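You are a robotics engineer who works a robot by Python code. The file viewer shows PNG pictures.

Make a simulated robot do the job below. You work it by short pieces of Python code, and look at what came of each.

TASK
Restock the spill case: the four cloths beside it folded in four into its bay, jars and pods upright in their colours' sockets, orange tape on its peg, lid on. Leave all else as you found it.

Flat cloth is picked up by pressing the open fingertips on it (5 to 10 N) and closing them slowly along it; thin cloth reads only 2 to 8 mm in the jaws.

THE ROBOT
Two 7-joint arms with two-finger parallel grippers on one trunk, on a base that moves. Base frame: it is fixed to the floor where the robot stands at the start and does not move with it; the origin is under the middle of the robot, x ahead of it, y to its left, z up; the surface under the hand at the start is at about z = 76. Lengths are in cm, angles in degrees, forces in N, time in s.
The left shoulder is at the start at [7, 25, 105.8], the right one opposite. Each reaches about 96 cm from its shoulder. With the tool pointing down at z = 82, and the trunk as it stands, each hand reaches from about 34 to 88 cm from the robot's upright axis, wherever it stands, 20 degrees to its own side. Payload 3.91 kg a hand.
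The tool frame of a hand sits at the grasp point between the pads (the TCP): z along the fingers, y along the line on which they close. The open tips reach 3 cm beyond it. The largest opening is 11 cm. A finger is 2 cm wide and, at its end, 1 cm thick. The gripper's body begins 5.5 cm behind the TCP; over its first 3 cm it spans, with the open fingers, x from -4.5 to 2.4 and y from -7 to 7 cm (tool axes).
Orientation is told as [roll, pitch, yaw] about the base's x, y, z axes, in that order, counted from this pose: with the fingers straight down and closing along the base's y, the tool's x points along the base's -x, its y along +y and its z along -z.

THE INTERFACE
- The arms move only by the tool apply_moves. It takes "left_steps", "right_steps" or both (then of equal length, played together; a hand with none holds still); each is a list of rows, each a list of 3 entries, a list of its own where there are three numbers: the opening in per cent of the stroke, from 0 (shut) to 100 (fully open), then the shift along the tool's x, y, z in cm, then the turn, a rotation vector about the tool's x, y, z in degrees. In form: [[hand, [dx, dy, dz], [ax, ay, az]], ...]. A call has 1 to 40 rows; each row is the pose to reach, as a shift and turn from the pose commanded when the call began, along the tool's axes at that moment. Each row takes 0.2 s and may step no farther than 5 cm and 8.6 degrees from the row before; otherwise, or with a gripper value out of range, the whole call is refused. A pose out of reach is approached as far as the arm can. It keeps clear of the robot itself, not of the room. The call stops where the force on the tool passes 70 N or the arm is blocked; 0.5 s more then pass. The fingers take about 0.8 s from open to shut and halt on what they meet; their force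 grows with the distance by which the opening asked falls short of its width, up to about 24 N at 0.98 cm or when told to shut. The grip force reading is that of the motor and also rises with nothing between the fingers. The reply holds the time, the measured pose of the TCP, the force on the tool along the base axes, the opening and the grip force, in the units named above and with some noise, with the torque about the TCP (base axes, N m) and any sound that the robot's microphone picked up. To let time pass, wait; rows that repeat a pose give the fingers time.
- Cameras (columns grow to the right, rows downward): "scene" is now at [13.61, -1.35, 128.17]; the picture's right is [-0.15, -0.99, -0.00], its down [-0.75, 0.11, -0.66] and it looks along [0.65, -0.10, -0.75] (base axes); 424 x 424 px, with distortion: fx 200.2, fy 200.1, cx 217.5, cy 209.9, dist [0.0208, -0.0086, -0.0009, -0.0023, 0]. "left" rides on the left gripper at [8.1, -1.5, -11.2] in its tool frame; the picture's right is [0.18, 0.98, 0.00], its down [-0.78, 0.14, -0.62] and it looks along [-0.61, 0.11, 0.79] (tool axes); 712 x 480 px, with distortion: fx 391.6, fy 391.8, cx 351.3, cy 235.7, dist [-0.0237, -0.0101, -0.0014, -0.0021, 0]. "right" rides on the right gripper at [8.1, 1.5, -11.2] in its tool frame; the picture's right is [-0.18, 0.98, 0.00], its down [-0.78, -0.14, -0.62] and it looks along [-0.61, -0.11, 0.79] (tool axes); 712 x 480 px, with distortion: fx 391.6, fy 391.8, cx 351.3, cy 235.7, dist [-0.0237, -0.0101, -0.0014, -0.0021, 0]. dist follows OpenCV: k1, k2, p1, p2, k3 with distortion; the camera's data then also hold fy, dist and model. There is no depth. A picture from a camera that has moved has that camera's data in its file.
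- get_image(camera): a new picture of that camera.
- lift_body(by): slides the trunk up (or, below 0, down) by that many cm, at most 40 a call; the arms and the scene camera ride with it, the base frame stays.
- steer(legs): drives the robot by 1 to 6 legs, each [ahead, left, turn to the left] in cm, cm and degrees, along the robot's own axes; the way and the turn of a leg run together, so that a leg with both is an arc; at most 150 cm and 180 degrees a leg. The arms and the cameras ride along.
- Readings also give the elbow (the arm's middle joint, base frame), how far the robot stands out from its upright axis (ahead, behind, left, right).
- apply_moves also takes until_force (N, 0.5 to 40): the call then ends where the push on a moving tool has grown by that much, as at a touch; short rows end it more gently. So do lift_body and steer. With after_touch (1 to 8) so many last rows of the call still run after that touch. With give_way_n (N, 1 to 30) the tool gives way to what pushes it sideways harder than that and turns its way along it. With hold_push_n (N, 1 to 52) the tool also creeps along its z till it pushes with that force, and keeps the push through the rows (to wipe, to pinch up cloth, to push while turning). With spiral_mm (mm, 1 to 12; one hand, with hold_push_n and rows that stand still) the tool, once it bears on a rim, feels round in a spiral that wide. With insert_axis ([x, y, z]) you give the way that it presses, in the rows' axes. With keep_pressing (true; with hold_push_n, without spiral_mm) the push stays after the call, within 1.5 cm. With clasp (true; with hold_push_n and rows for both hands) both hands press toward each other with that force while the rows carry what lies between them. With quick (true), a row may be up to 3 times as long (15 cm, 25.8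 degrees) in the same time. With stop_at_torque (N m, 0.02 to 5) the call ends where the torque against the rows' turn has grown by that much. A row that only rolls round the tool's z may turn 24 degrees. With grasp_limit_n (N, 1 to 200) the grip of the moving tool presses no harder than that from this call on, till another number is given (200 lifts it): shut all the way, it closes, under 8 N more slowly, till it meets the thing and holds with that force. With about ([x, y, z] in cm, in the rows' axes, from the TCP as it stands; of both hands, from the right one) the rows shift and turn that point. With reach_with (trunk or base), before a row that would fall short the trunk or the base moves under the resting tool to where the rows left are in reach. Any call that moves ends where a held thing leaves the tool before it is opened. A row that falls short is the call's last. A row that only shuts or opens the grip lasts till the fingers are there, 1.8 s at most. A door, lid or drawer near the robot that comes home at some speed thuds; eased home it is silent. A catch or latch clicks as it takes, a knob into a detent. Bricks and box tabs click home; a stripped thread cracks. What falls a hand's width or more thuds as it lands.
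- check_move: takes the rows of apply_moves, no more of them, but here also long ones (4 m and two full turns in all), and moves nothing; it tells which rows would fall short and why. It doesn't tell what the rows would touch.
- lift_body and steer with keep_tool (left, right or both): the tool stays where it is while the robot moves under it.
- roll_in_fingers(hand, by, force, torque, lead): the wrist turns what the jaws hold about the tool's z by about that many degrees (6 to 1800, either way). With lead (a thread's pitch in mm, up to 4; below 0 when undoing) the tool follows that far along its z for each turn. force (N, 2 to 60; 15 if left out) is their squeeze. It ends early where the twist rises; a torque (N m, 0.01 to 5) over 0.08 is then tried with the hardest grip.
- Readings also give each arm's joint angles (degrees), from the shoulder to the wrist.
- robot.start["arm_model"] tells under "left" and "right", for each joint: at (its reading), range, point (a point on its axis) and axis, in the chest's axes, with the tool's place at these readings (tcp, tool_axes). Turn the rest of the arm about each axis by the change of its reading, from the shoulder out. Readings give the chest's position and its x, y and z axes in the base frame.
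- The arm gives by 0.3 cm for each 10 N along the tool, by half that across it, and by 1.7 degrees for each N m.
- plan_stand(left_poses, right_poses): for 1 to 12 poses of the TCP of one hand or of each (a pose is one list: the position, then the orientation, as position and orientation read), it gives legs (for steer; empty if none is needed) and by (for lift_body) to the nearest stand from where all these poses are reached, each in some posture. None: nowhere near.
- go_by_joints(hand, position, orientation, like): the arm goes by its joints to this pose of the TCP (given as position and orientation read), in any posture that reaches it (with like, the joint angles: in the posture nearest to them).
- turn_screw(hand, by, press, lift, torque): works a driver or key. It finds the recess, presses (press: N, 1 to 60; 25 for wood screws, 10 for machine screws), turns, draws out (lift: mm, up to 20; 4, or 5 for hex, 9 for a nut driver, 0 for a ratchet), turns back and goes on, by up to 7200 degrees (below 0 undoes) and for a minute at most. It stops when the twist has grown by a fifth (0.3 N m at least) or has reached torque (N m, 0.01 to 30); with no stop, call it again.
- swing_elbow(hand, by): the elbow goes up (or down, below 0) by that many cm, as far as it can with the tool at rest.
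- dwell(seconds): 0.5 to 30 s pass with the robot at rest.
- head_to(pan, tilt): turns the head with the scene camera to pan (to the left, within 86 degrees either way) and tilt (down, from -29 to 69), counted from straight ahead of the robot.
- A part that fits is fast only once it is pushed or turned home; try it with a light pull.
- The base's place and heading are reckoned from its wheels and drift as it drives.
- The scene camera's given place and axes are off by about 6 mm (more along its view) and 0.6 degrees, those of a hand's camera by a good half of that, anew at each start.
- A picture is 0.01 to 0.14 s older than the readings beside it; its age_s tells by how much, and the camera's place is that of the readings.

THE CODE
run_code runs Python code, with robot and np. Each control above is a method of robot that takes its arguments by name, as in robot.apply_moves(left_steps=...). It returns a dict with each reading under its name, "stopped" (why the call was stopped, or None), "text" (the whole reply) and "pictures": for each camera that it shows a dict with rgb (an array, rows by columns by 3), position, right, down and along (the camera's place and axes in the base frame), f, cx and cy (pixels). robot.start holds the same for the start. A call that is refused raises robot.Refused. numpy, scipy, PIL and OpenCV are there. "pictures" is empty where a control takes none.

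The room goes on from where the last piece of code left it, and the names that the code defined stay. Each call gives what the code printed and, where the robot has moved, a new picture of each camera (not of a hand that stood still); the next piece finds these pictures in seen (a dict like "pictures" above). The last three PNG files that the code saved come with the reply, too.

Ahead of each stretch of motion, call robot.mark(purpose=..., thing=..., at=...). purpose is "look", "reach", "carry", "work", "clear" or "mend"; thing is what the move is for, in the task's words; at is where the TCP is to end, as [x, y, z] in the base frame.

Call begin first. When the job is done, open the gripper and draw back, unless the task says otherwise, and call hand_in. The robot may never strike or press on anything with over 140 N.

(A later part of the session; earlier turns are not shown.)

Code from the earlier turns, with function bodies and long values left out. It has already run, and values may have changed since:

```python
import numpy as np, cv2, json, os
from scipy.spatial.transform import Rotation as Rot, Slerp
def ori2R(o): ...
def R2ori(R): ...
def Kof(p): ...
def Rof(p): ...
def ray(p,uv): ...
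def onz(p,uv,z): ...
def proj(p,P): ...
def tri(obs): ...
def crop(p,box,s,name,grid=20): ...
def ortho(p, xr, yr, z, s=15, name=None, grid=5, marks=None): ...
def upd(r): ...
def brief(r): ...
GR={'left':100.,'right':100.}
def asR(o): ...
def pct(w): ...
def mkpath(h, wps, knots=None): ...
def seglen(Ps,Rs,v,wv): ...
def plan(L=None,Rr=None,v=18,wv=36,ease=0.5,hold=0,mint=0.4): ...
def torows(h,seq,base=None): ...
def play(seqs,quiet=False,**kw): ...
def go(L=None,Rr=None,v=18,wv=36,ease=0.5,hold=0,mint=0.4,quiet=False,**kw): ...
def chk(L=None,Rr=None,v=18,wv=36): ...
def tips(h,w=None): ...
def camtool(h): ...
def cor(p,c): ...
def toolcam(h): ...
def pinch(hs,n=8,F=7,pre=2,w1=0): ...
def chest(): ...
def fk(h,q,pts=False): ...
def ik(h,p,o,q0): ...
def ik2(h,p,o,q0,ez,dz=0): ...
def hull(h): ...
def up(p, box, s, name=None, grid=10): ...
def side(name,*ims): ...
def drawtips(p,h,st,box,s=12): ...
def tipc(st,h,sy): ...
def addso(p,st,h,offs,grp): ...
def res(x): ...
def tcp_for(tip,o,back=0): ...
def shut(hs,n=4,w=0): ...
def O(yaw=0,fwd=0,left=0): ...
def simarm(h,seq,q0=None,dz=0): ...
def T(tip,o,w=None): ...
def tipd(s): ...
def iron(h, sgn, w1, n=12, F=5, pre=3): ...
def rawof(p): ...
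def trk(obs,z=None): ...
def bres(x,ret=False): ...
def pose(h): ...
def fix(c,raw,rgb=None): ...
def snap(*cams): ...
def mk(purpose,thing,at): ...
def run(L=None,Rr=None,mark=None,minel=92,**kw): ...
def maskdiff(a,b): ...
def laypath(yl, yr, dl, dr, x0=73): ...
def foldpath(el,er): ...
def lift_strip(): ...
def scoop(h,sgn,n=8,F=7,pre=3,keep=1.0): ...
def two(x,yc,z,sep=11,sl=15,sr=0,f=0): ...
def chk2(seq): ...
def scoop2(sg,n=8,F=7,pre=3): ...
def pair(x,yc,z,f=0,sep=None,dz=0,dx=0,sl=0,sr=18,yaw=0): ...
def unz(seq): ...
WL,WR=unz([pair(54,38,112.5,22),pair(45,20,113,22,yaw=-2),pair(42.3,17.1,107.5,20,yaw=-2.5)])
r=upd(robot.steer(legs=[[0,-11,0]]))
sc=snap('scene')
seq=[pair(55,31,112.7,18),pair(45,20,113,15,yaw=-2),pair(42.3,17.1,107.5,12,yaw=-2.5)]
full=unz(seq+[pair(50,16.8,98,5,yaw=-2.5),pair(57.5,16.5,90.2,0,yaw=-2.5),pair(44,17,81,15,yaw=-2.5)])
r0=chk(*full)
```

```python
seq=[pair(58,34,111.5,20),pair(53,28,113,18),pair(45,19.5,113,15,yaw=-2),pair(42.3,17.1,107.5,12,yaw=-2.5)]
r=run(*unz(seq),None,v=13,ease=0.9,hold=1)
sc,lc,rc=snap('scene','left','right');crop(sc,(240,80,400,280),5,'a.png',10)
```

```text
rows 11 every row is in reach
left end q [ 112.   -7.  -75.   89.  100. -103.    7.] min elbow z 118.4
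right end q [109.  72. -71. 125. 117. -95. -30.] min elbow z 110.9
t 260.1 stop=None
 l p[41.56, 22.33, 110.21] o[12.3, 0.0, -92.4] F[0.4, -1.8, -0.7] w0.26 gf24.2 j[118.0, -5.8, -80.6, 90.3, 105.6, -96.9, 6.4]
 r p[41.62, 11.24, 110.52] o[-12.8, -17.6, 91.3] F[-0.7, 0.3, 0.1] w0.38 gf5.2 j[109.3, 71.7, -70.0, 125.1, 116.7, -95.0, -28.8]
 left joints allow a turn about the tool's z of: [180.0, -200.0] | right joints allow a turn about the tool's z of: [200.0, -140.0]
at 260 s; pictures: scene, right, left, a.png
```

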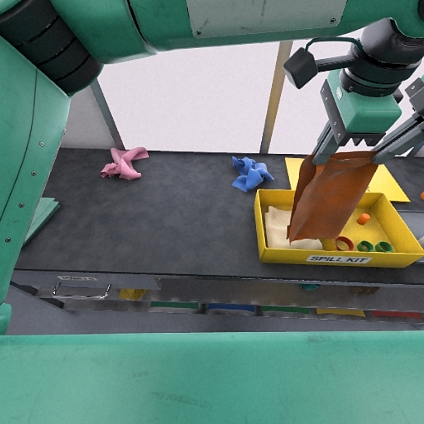

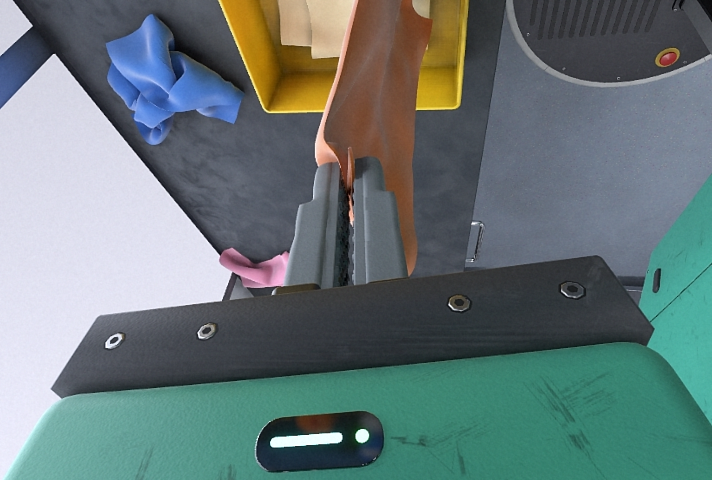

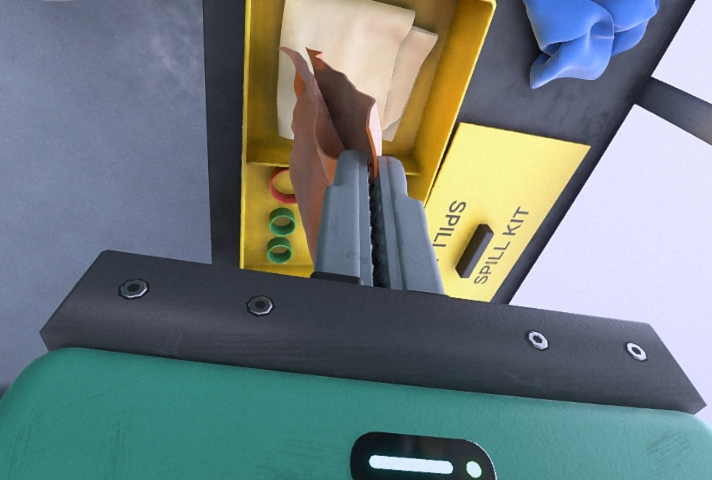

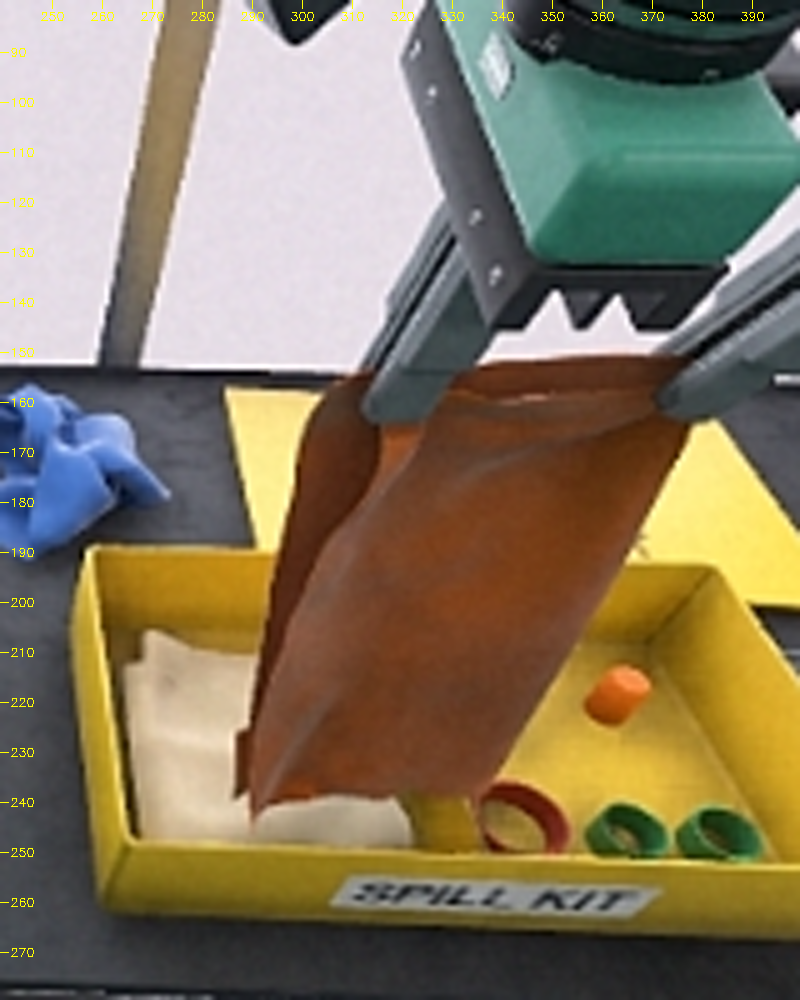

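```python
print(tri([(sc,(290,244)),(lc,(280,47))]),onz(sc,[(335,238.5),(287,239)],81))
seq=[pair(42.6,18.0,105,10,yaw=-2.5),pair(45.3,18.1,102.5,8,yaw=-2.5),pair(51,17.9,97.5,4,yaw=-2.5),pair(57.5,17.6,90.2,0,yaw=-2.5)]
r=run(*unz(seq),None,v=10)
sc,lc,rc=snap('scene','left','right');crop(sc,(240,130,400,280),6,'a.png',10)
side('b.png',ortho(lc,(34,64),(4,30),78.3,s=26),ortho(rc,(34,64),(4,30),78.3,s=26))
```

```text
(array([40.66, 20.1 , 80.84]), [0.24164869534818967, 0.2416486953481885]) [[42.12  7.03 81.  ]
 [42.11 20.36 81.  ]]
rows 10 every row is in reach
left end q [ 99.  -8. -92.  67. 100. -90. -18.] min elbow z 111.7
right end q [ 91.  59. -83. 102. 105. -85. -44.] min elbow z 106.2
t 264.4 stop=None
 l p[57.38, 22.8, 92.99] o[-0.1, -0.1, -92.6] F[0.4, -1.4, -0.5] w0.26 gf23.7 j[98.0, -6.9, -91.4, 69.0, 98.1, -90.4, -16.4]
 r p[57.39, 11.58, 93.25] o[-0.1, -18.1, 87.8] F[-0.9, 0.0, 0.2] w0.38 gf5.9 j[90.0, 59.2, -81.7, 103.2, 104.1, -84.8, -43.8]
 left joints allow a turn about the tool's z of: [150.0, -190.0] | right joints allow a turn about the tool's z of: [220.0, -130.0]
at 264 s; pictures: scene, right, left, a.png, b.png
```

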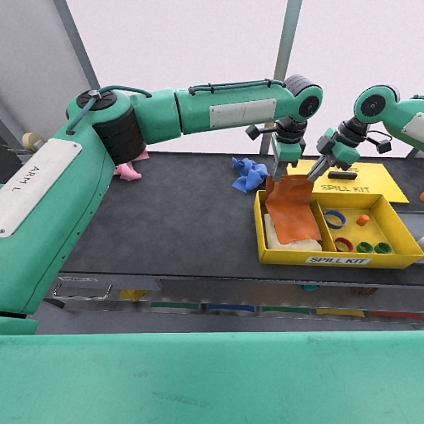

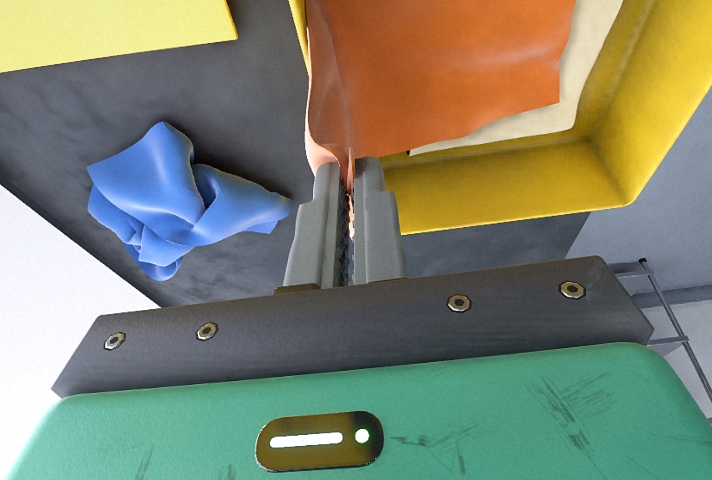

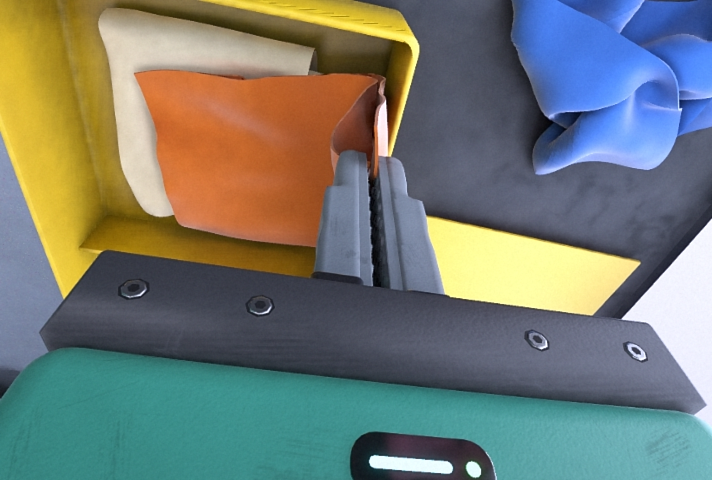

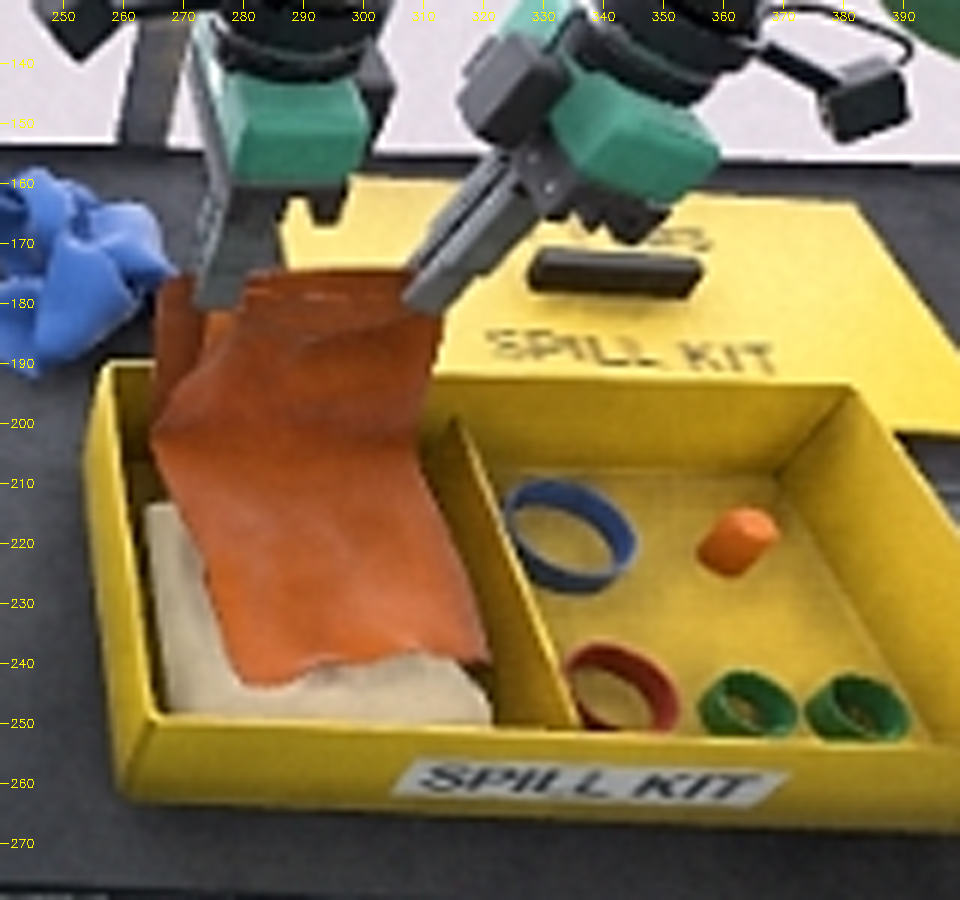

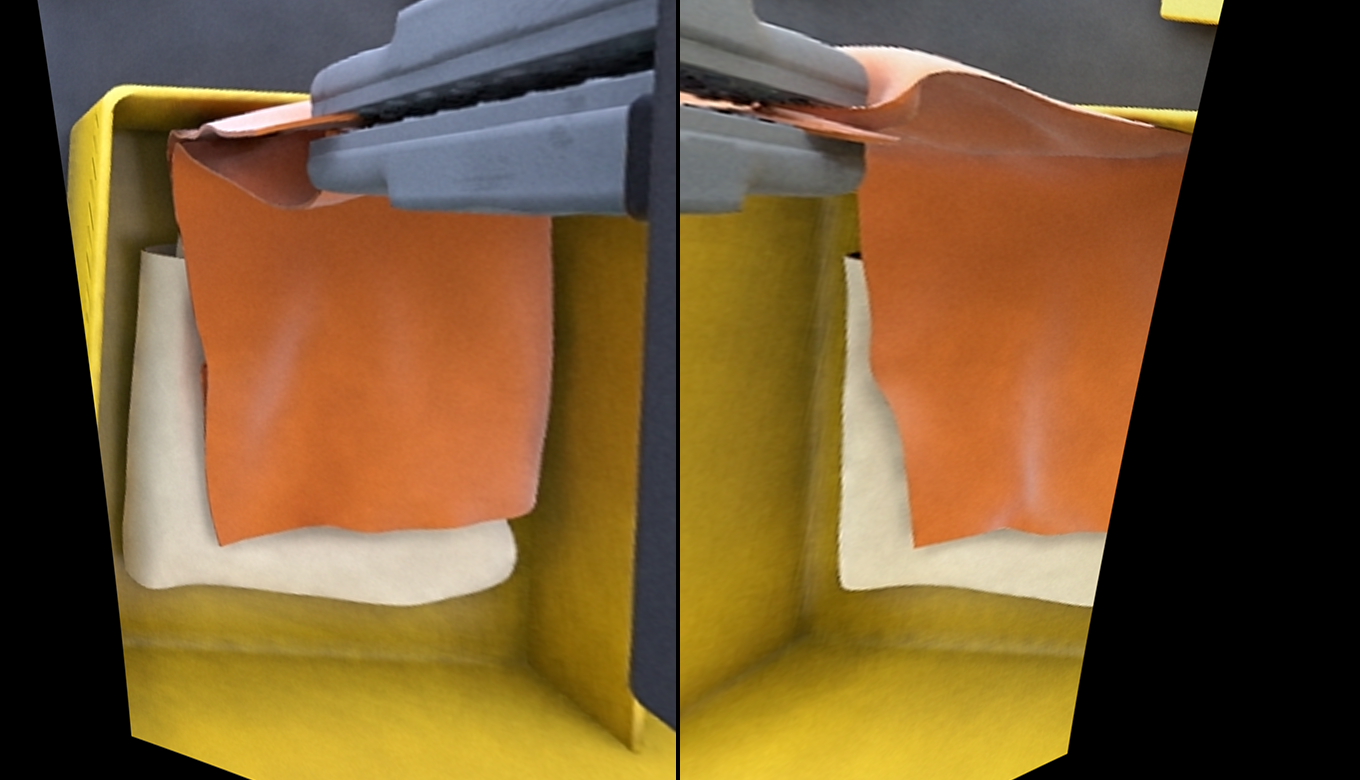

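```python
seq=[pair(54.5,17.3,89.3,4,yaw=-3),pair(49.3,16.7,85.8,11,yaw=-4),pair(46.2,16.4,82.6,16,yaw=-4),pair(45.5,16.3,80.7,18,yaw=-4)]
r=run(*unz(seq),('work','second fold of the orange cloth in the bay',[44.5,10.2,83.5]),v=10)
sc,lc,rc=snap('scene','left','right');crop(sc,(240,150,400,280),6,'a.png',10)
side('b.png',ortho(lc,(34,64),(4,30),79.3,s=26),ortho(rc,(34,64),(4,30),79.3,s=26))
```

```text
rows 8 every row is in reach
left end q [  97.   -9. -102.   97.   78.  -80.   14.] min elbow z 110.6
right end q [ 78.  81. -88. 135.  76. -60. -33.] min elbow z 104.4
t 266.9 stop=None
 l p[44.57, 21.44, 83.39] o[17.6, 0.1, -93.9] F[0.3, -1.3, -0.5] w0.26 gf24.0 j[96.8, -8.6, -101.8, 97.7, 77.4, -80.5, 15.0]
 r p[44.26, 10.28, 83.75] o[-18.4, -17.0, 91.7] F[-0.5, 0.0, 0.2] w0.38 gf5.8 j[77.2, 80.6, -85.5, 134.9, 77.2, -61.4, -33.1]
 left joints allow a turn about the tool's z of: [180.0, -170.0] | right joints allow a turn about the tool's z of: [200.0, -140.0]
at 267 s; pictures: scene, right, left, a.png, b.png
```

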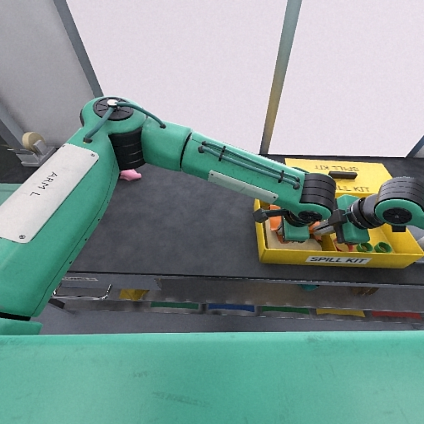

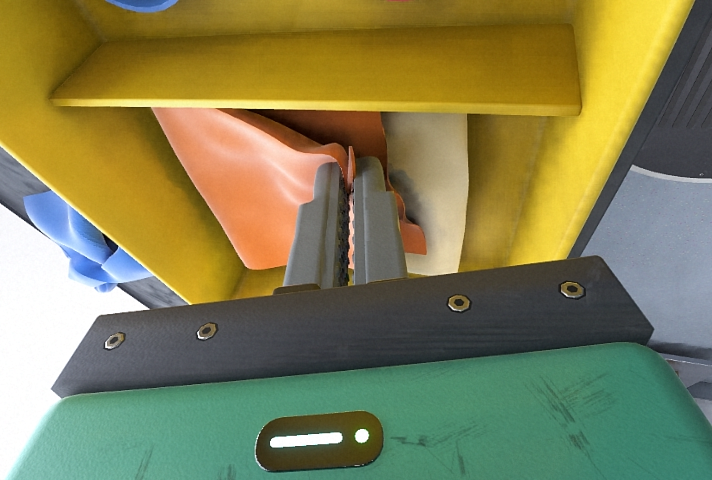

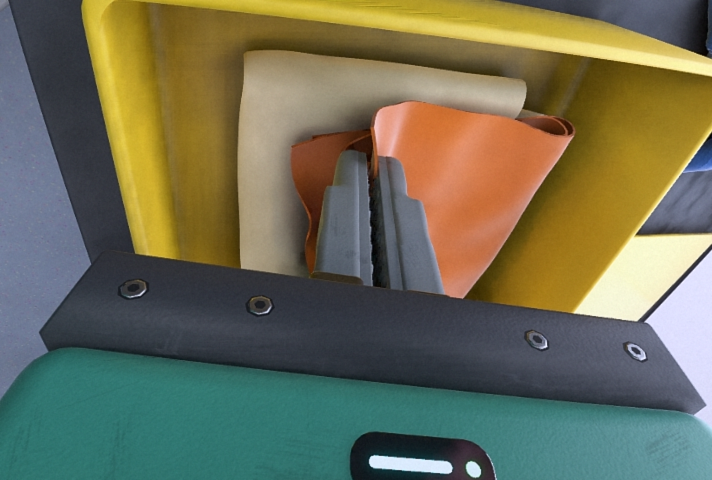

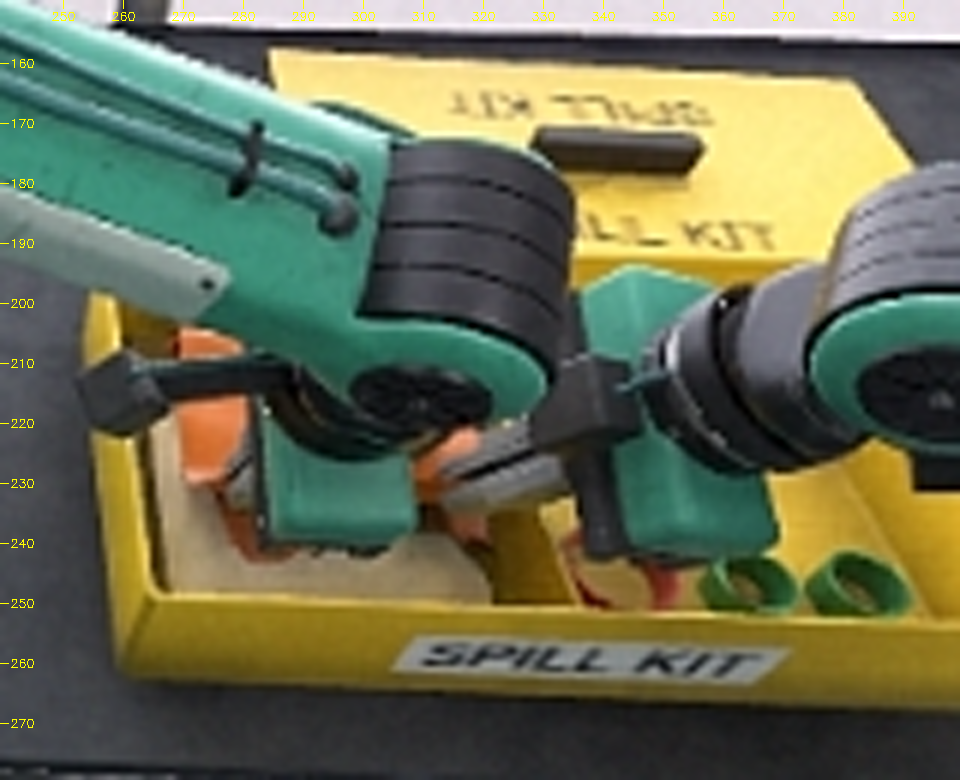

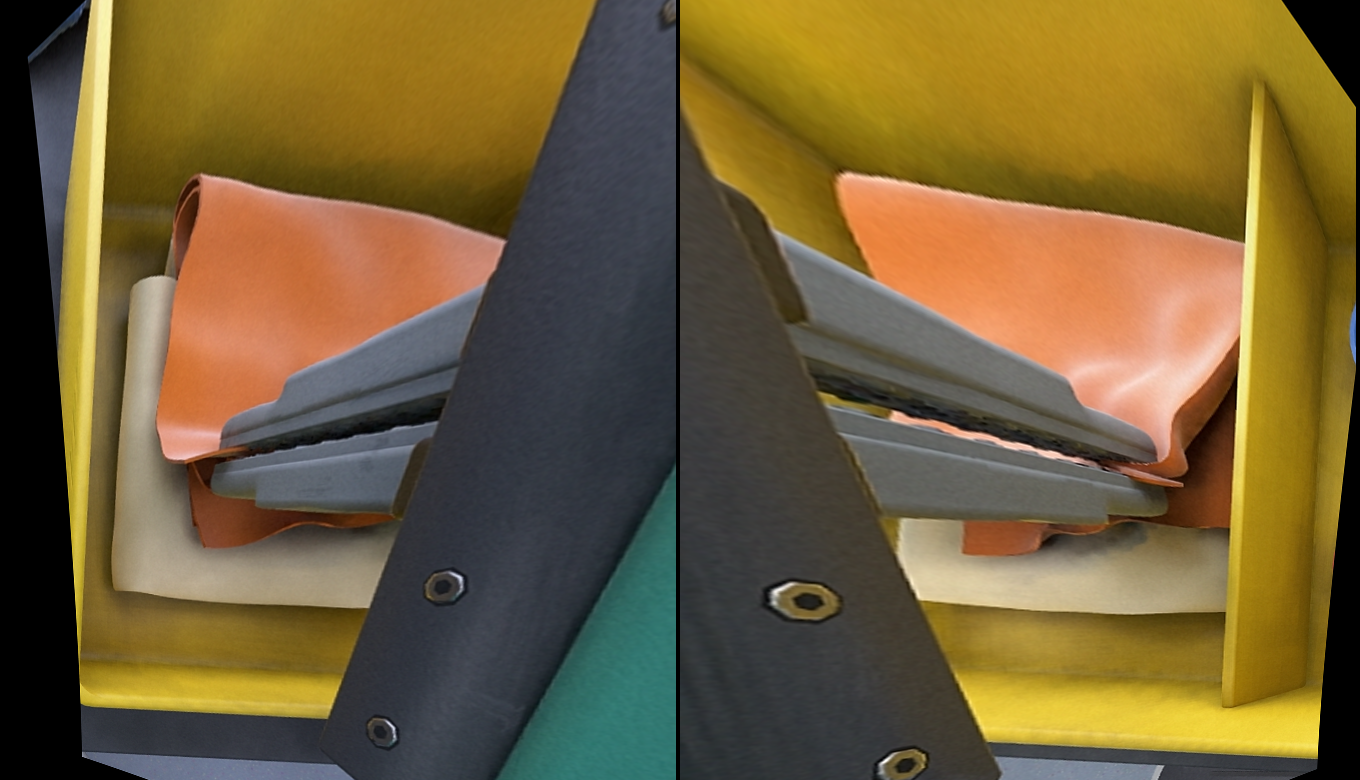

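```python
mk('clear','the orange cloth in the bay',[48,20,99])
a,b=pair(45.2,16.3,80.8,18,yaw=-4)
r=go([(a[0],a[1],2.6)],[(b[0],b[1],2.6)],mint=0.5,ease=0.2,quiet=True)
a,b=pair(43.2,16.3,85.5,16,yaw=-4,sep=11.5)
WL=[(a[0],a[1],3),T([50,29,92],O(-65,8)),T([62,34,89],O(-25,2)),T([69,34,83],O(0,0,-2),3.4)]
WR=[(b[0],b[1],3),T([44,10,92],O(85,12,20),4),T([46,15,96],O(70,18,25),6),([47,20,99],[0,-40,55],8)]
s=plan(WL,WR);print(tipd(s))
r=run(WL,WR,None,v=15,wv=40)
sc,lc,rc=snap('scene','left','right');crop(sc,(240,170,360,270),8,'a.png',10)
ortho(lc,(60,82),(20,42),76.2,s=40,name='b.png',grid=2,marks=list(tips('left')))
```

```text
[10.31 10.85 11.75 13.32 15.49 17.8  19.73 21.12 22.37 23.49 24.46 25.24 25.79 26.14 26.59 27.21 27.72 27.9 ]
rows 18 every row is in reach
left end q [ 92.   2. -95.  59.  96. -85.  57.] min elbow z 107.1
right end q [ 89.  70. -75. 133.  94. -61.  10.] min elbow z 104.3
t 271.8 stop=None
 l p[68.73, 34.01, 85.84] o[-2.1, 0.0, -0.5] F[0.2, -0.2, 0.0] w3.46 gf0.1 j[91.7, 2.8, -94.9, 60.8, 94.8, -84.6, 57.6]
 r p[47.23, 20.06, 99.24] o[-0.3, -39.6, 55.2] F[-0.5, -0.5, 0.1] w7.87 gf0.0 j[91.4, 69.8, -76.4, 133.3, 93.6, -61.4, 10.3]
 left joints allow a turn about the tool's z of: [230.0, -110.0] | right joints allow a turn about the tool's z of: [160.0, -180.0]
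at 272 s; pictures: scene, right, left, a.png, b.png
```

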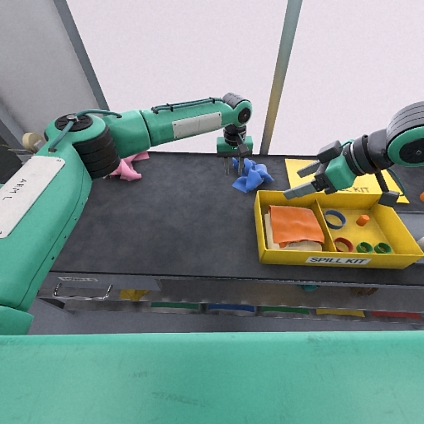

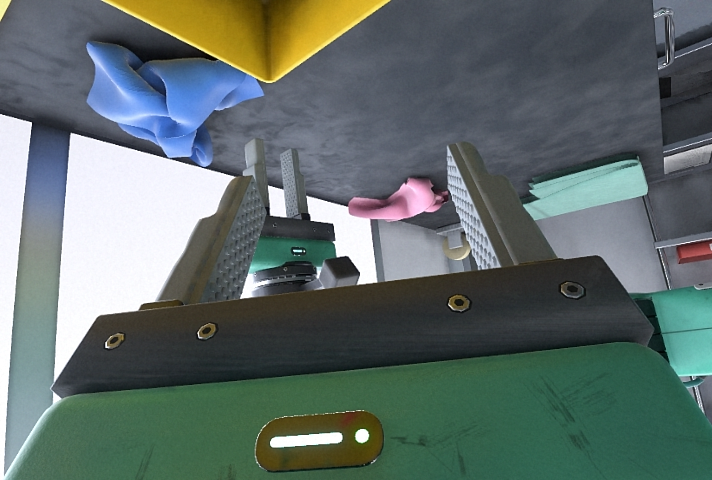

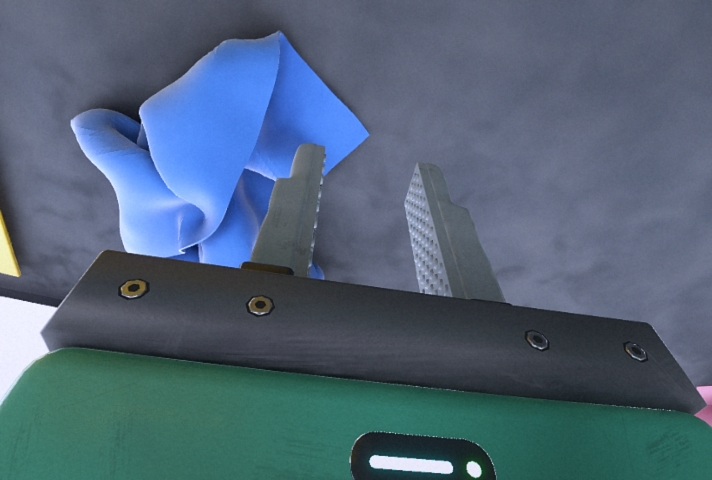

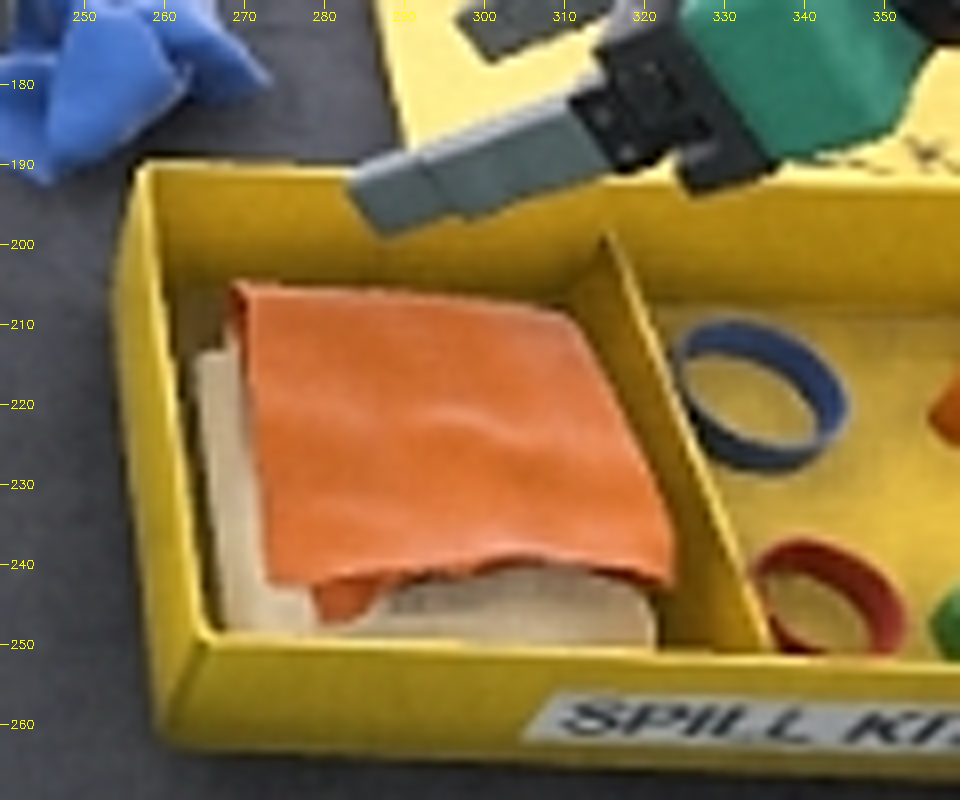

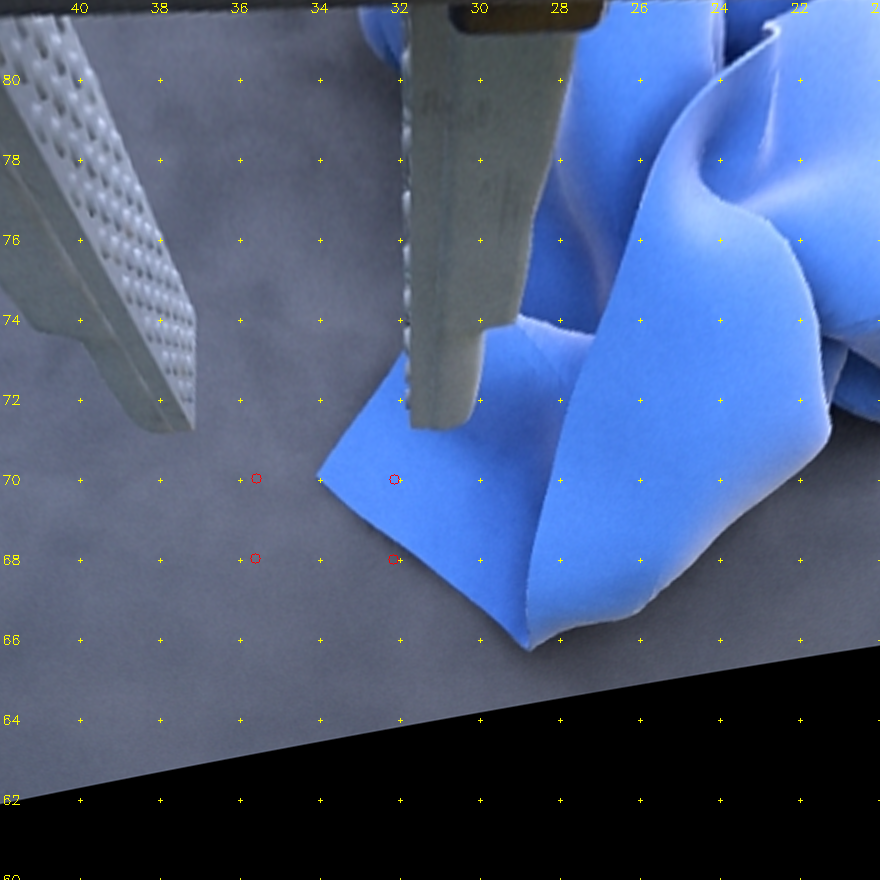

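```python
def Ot(yaw,lowside):
    # upright tool, rolled 2 deg about its own x so that the finger on lowside*y is the lower one
    return O(yaw)@Rot.from_euler('x',2*lowside,degrees=True).as_matrix()
o=Ot(53,+1);print((o@np.array([0,1,0]))[2])
mk('reach','corner of the blue cloth',[70,32.9,79])
r=go([T([70,33.1,79.5],o,3.3),T([69.95,32.9,76.65],o,3.3)],v=9,quiet=True)
p1=snap('left')
mk('work','pinch the corner of the blue cloth',[71,32.1,79])
r=scoop('left',-1,n=6)
lc=snap('left')
side('a.png',crop(p1,(240,50,520,280),2.6,None),crop(lc,(240,50,520,280),2.6,None))
```

```text
-0.03489949670250097
t 277.6 stop=None
 l p[70.32, 32.46, 78.82] o[-2.5, -0.1, 53.4] F[4.1, -1.4, 6.9] w0.45 gf2.8 j[86.8, -1.6, -98.6, 53.6, 91.4, -78.7, 109.1]
 r p[47.2, 20.02, 99.27] o[-0.3, -39.6, 55.2] F[-0.5, -0.3, 0.3] w7.87 gf0.0 j[91.4, 69.8, -76.4, 133.3, 93.6, -61.4, 10.2]
 left joints allow a turn about the tool's z of: [280.0, -60.0]
at 278 s; pictures: scene, left, a.png
```

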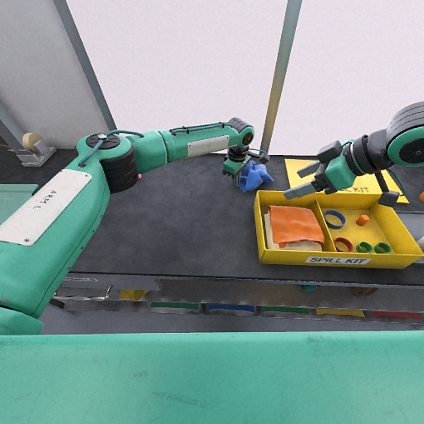

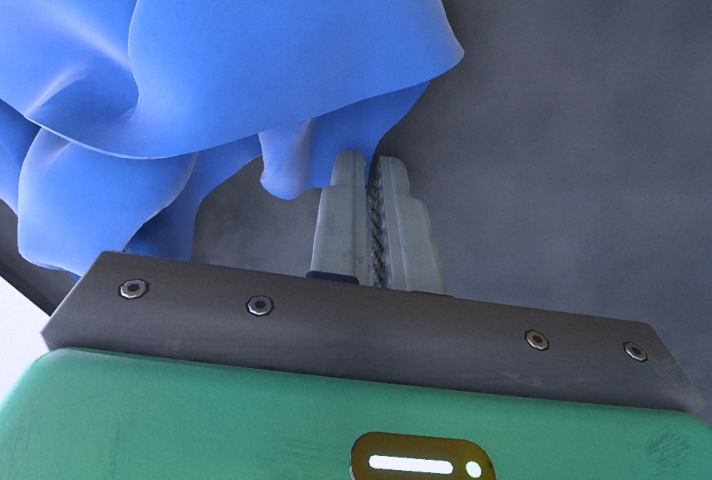

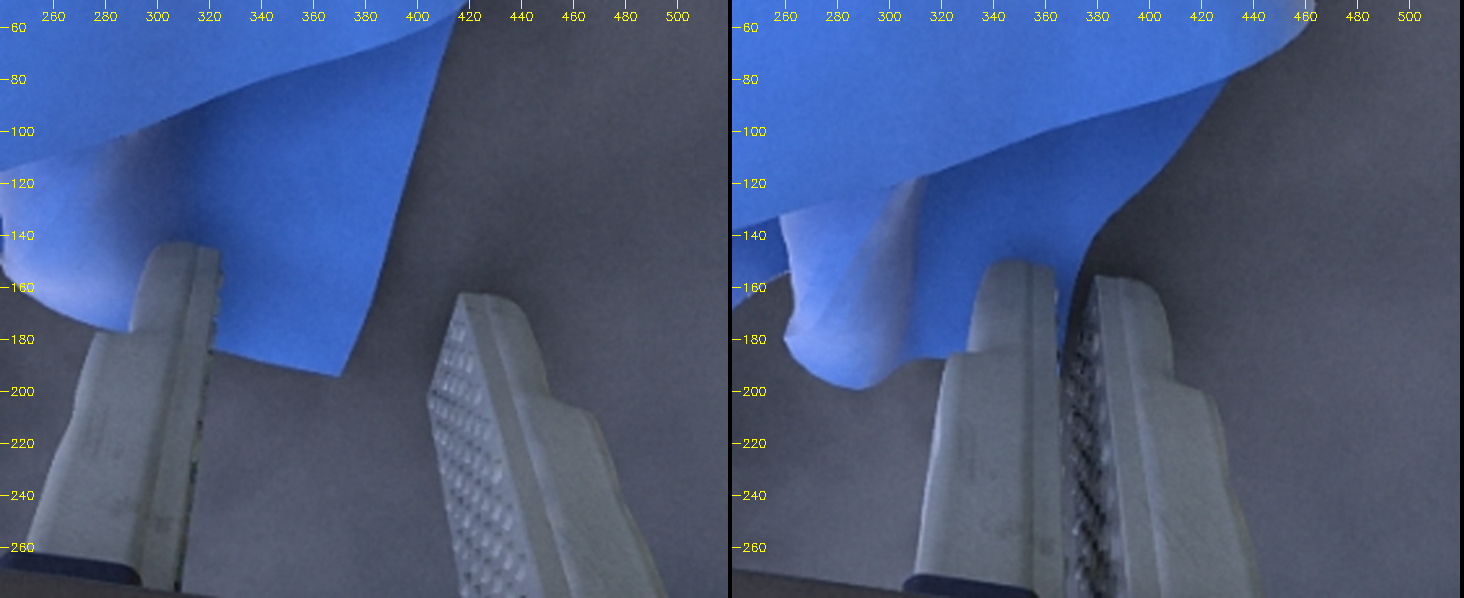

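```python
print(brief.__name__, pose('left'), pose('right'), GR)
```

```text
brief (array([70.61, 32.43, 79.  ]), array([[-0.6 , -0.8 ,  0.04],
       [-0.8 ,  0.6 , -0.02],
       [-0.  , -0.04, -1.  ]])) (array([47.03, 20.02, 99.03]), array([[-0.44, -0.82,  0.37],
       [-0.63,  0.57,  0.52],
       [-0.64, -0.  , -0.77]])) {'left': 0, 'right': 72.72727272727273}
at 278 s; pictures: none, as the robot has not moved
```

```python
mk('reach','blue cloth',pose('left')[0]+[0,0,0.22])
r=upd(robot.apply_moves(left_steps=[[0,[0,0,-0.22],[0,0,0]]]*3));brief(r)
S,L_,R_=snap('scene','left','right')
side('a.png',up(L_,(200,120,560,420),2,grid=20),crop(R_,(0,0,712,480),1,None,50))
```

```text
t 278.3 stop=None
 l p[70.19, 32.59, 78.84] o[-2.6, -0.1, 53.4] F[1.5, -0.4, 2.4] w0.00 gf18.6 j[86.8, -1.2, -98.5, 54.3, 91.2, -78.7, 109.5]
 r p[47.2, 20.07, 99.27] o[-0.3, -39.6, 55.2] F[-0.5, -0.5, 0.2] w7.87 gf0.1 j[91.4, 69.8, -76.4, 133.3, 93.7, -61.4, 10.2]
 left joints allow a turn about the tool's z of: [280.0, -60.0]
at 278 s; pictures: scene, left, a.png
```

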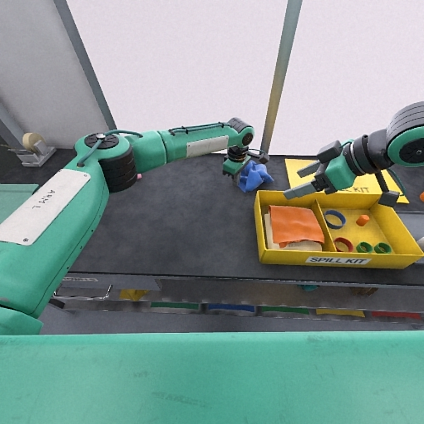

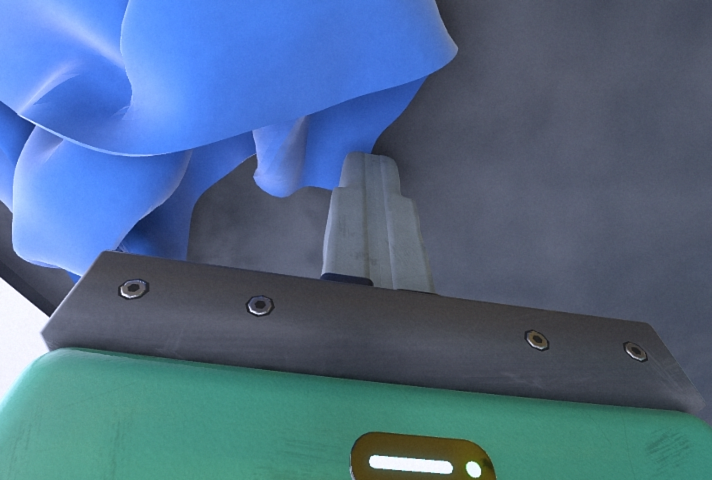

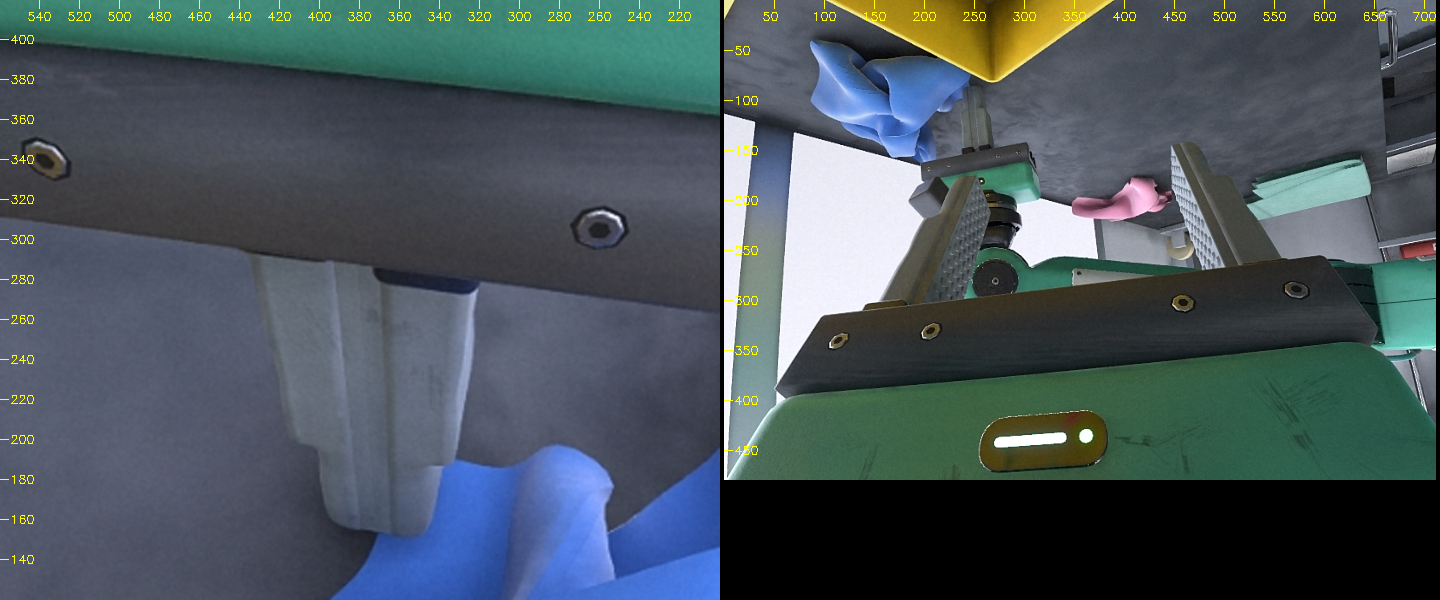

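```python
print(tips('left'), L_['position'])
ortho(L_,(60,82),(20,42),76.2,30,'a.png',grid=2,marks=list(tips('left')))
side('b.png',up(L_,(230,20,480,240),4,grid=20),up(R_,(170,50,290,170),5,grid=20))
```

```text
[[71.19 33.29 76.02]
 [70.   31.68 76.02]
 [71.19 33.29 76.02]
 [70.   31.68 76.02]] [67.07 25.54 89.97]
at 278 s; pictures: a.png, b.png
```

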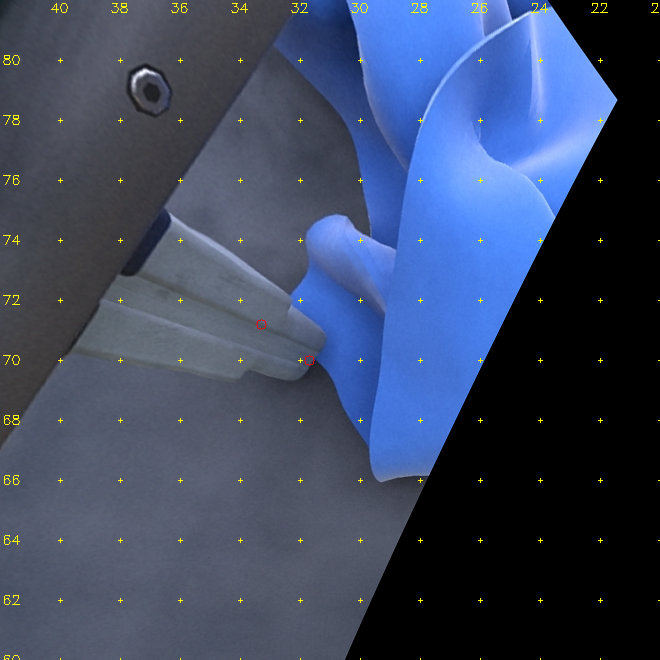

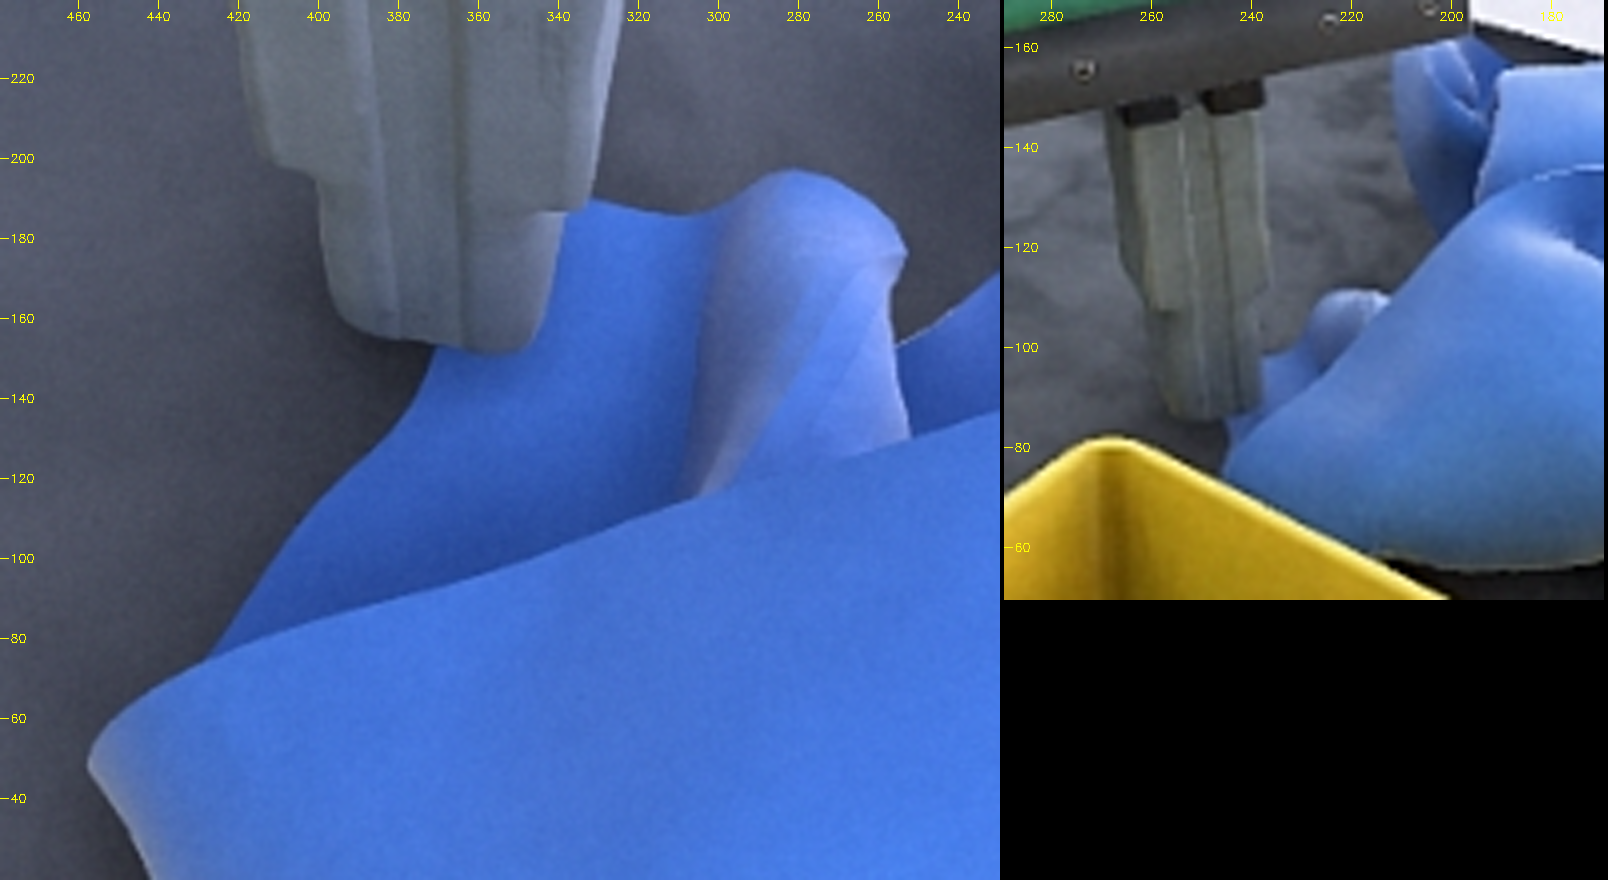

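```python
p,R=pose('left')
mk('mend','blue cloth',p+[0,0,3])
go([(p+[0,0,3],R,0)],None,v=10)
S,L_,R_=snap('scene','left','right')
ortho(L_,(60,82),(20,42),76.2,30,'a.png',grid=2,marks=list(tips('left')))
side('b.png',up(L_,(230,20,480,240),4,grid=20),up(R_,(170,50,290,170),5,grid=20))
```

```text
t 279.3 stop=stopped in row 4 (left hand): the held thing left the tool; the commanded pose is now the measured one
 l p[70.07, 32.57, 80.94] o[-2.5, -0.1, 53.4] F[0.1, 0.1, -0.4] w0.00 gf18.9 j[88.2, -0.8, -97.3, 55.3, 91.7, -80.5, 109.8]
 r p[47.2, 20.05, 99.27] o[-0.3, -39.6, 55.2] F[-0.6, -0.5, 0.0] w7.87 gf0.0 j[91.4, 69.8, -76.4, 133.3, 93.7, -61.4, 10.2]
 left joints allow a turn about the tool's z of: [280.0, -60.0] | stopped in row 4 (left hand): the held thing left the tool; the commanded pose is now the measured one
at 279 s; pictures: scene, left, a.png, b.png
```

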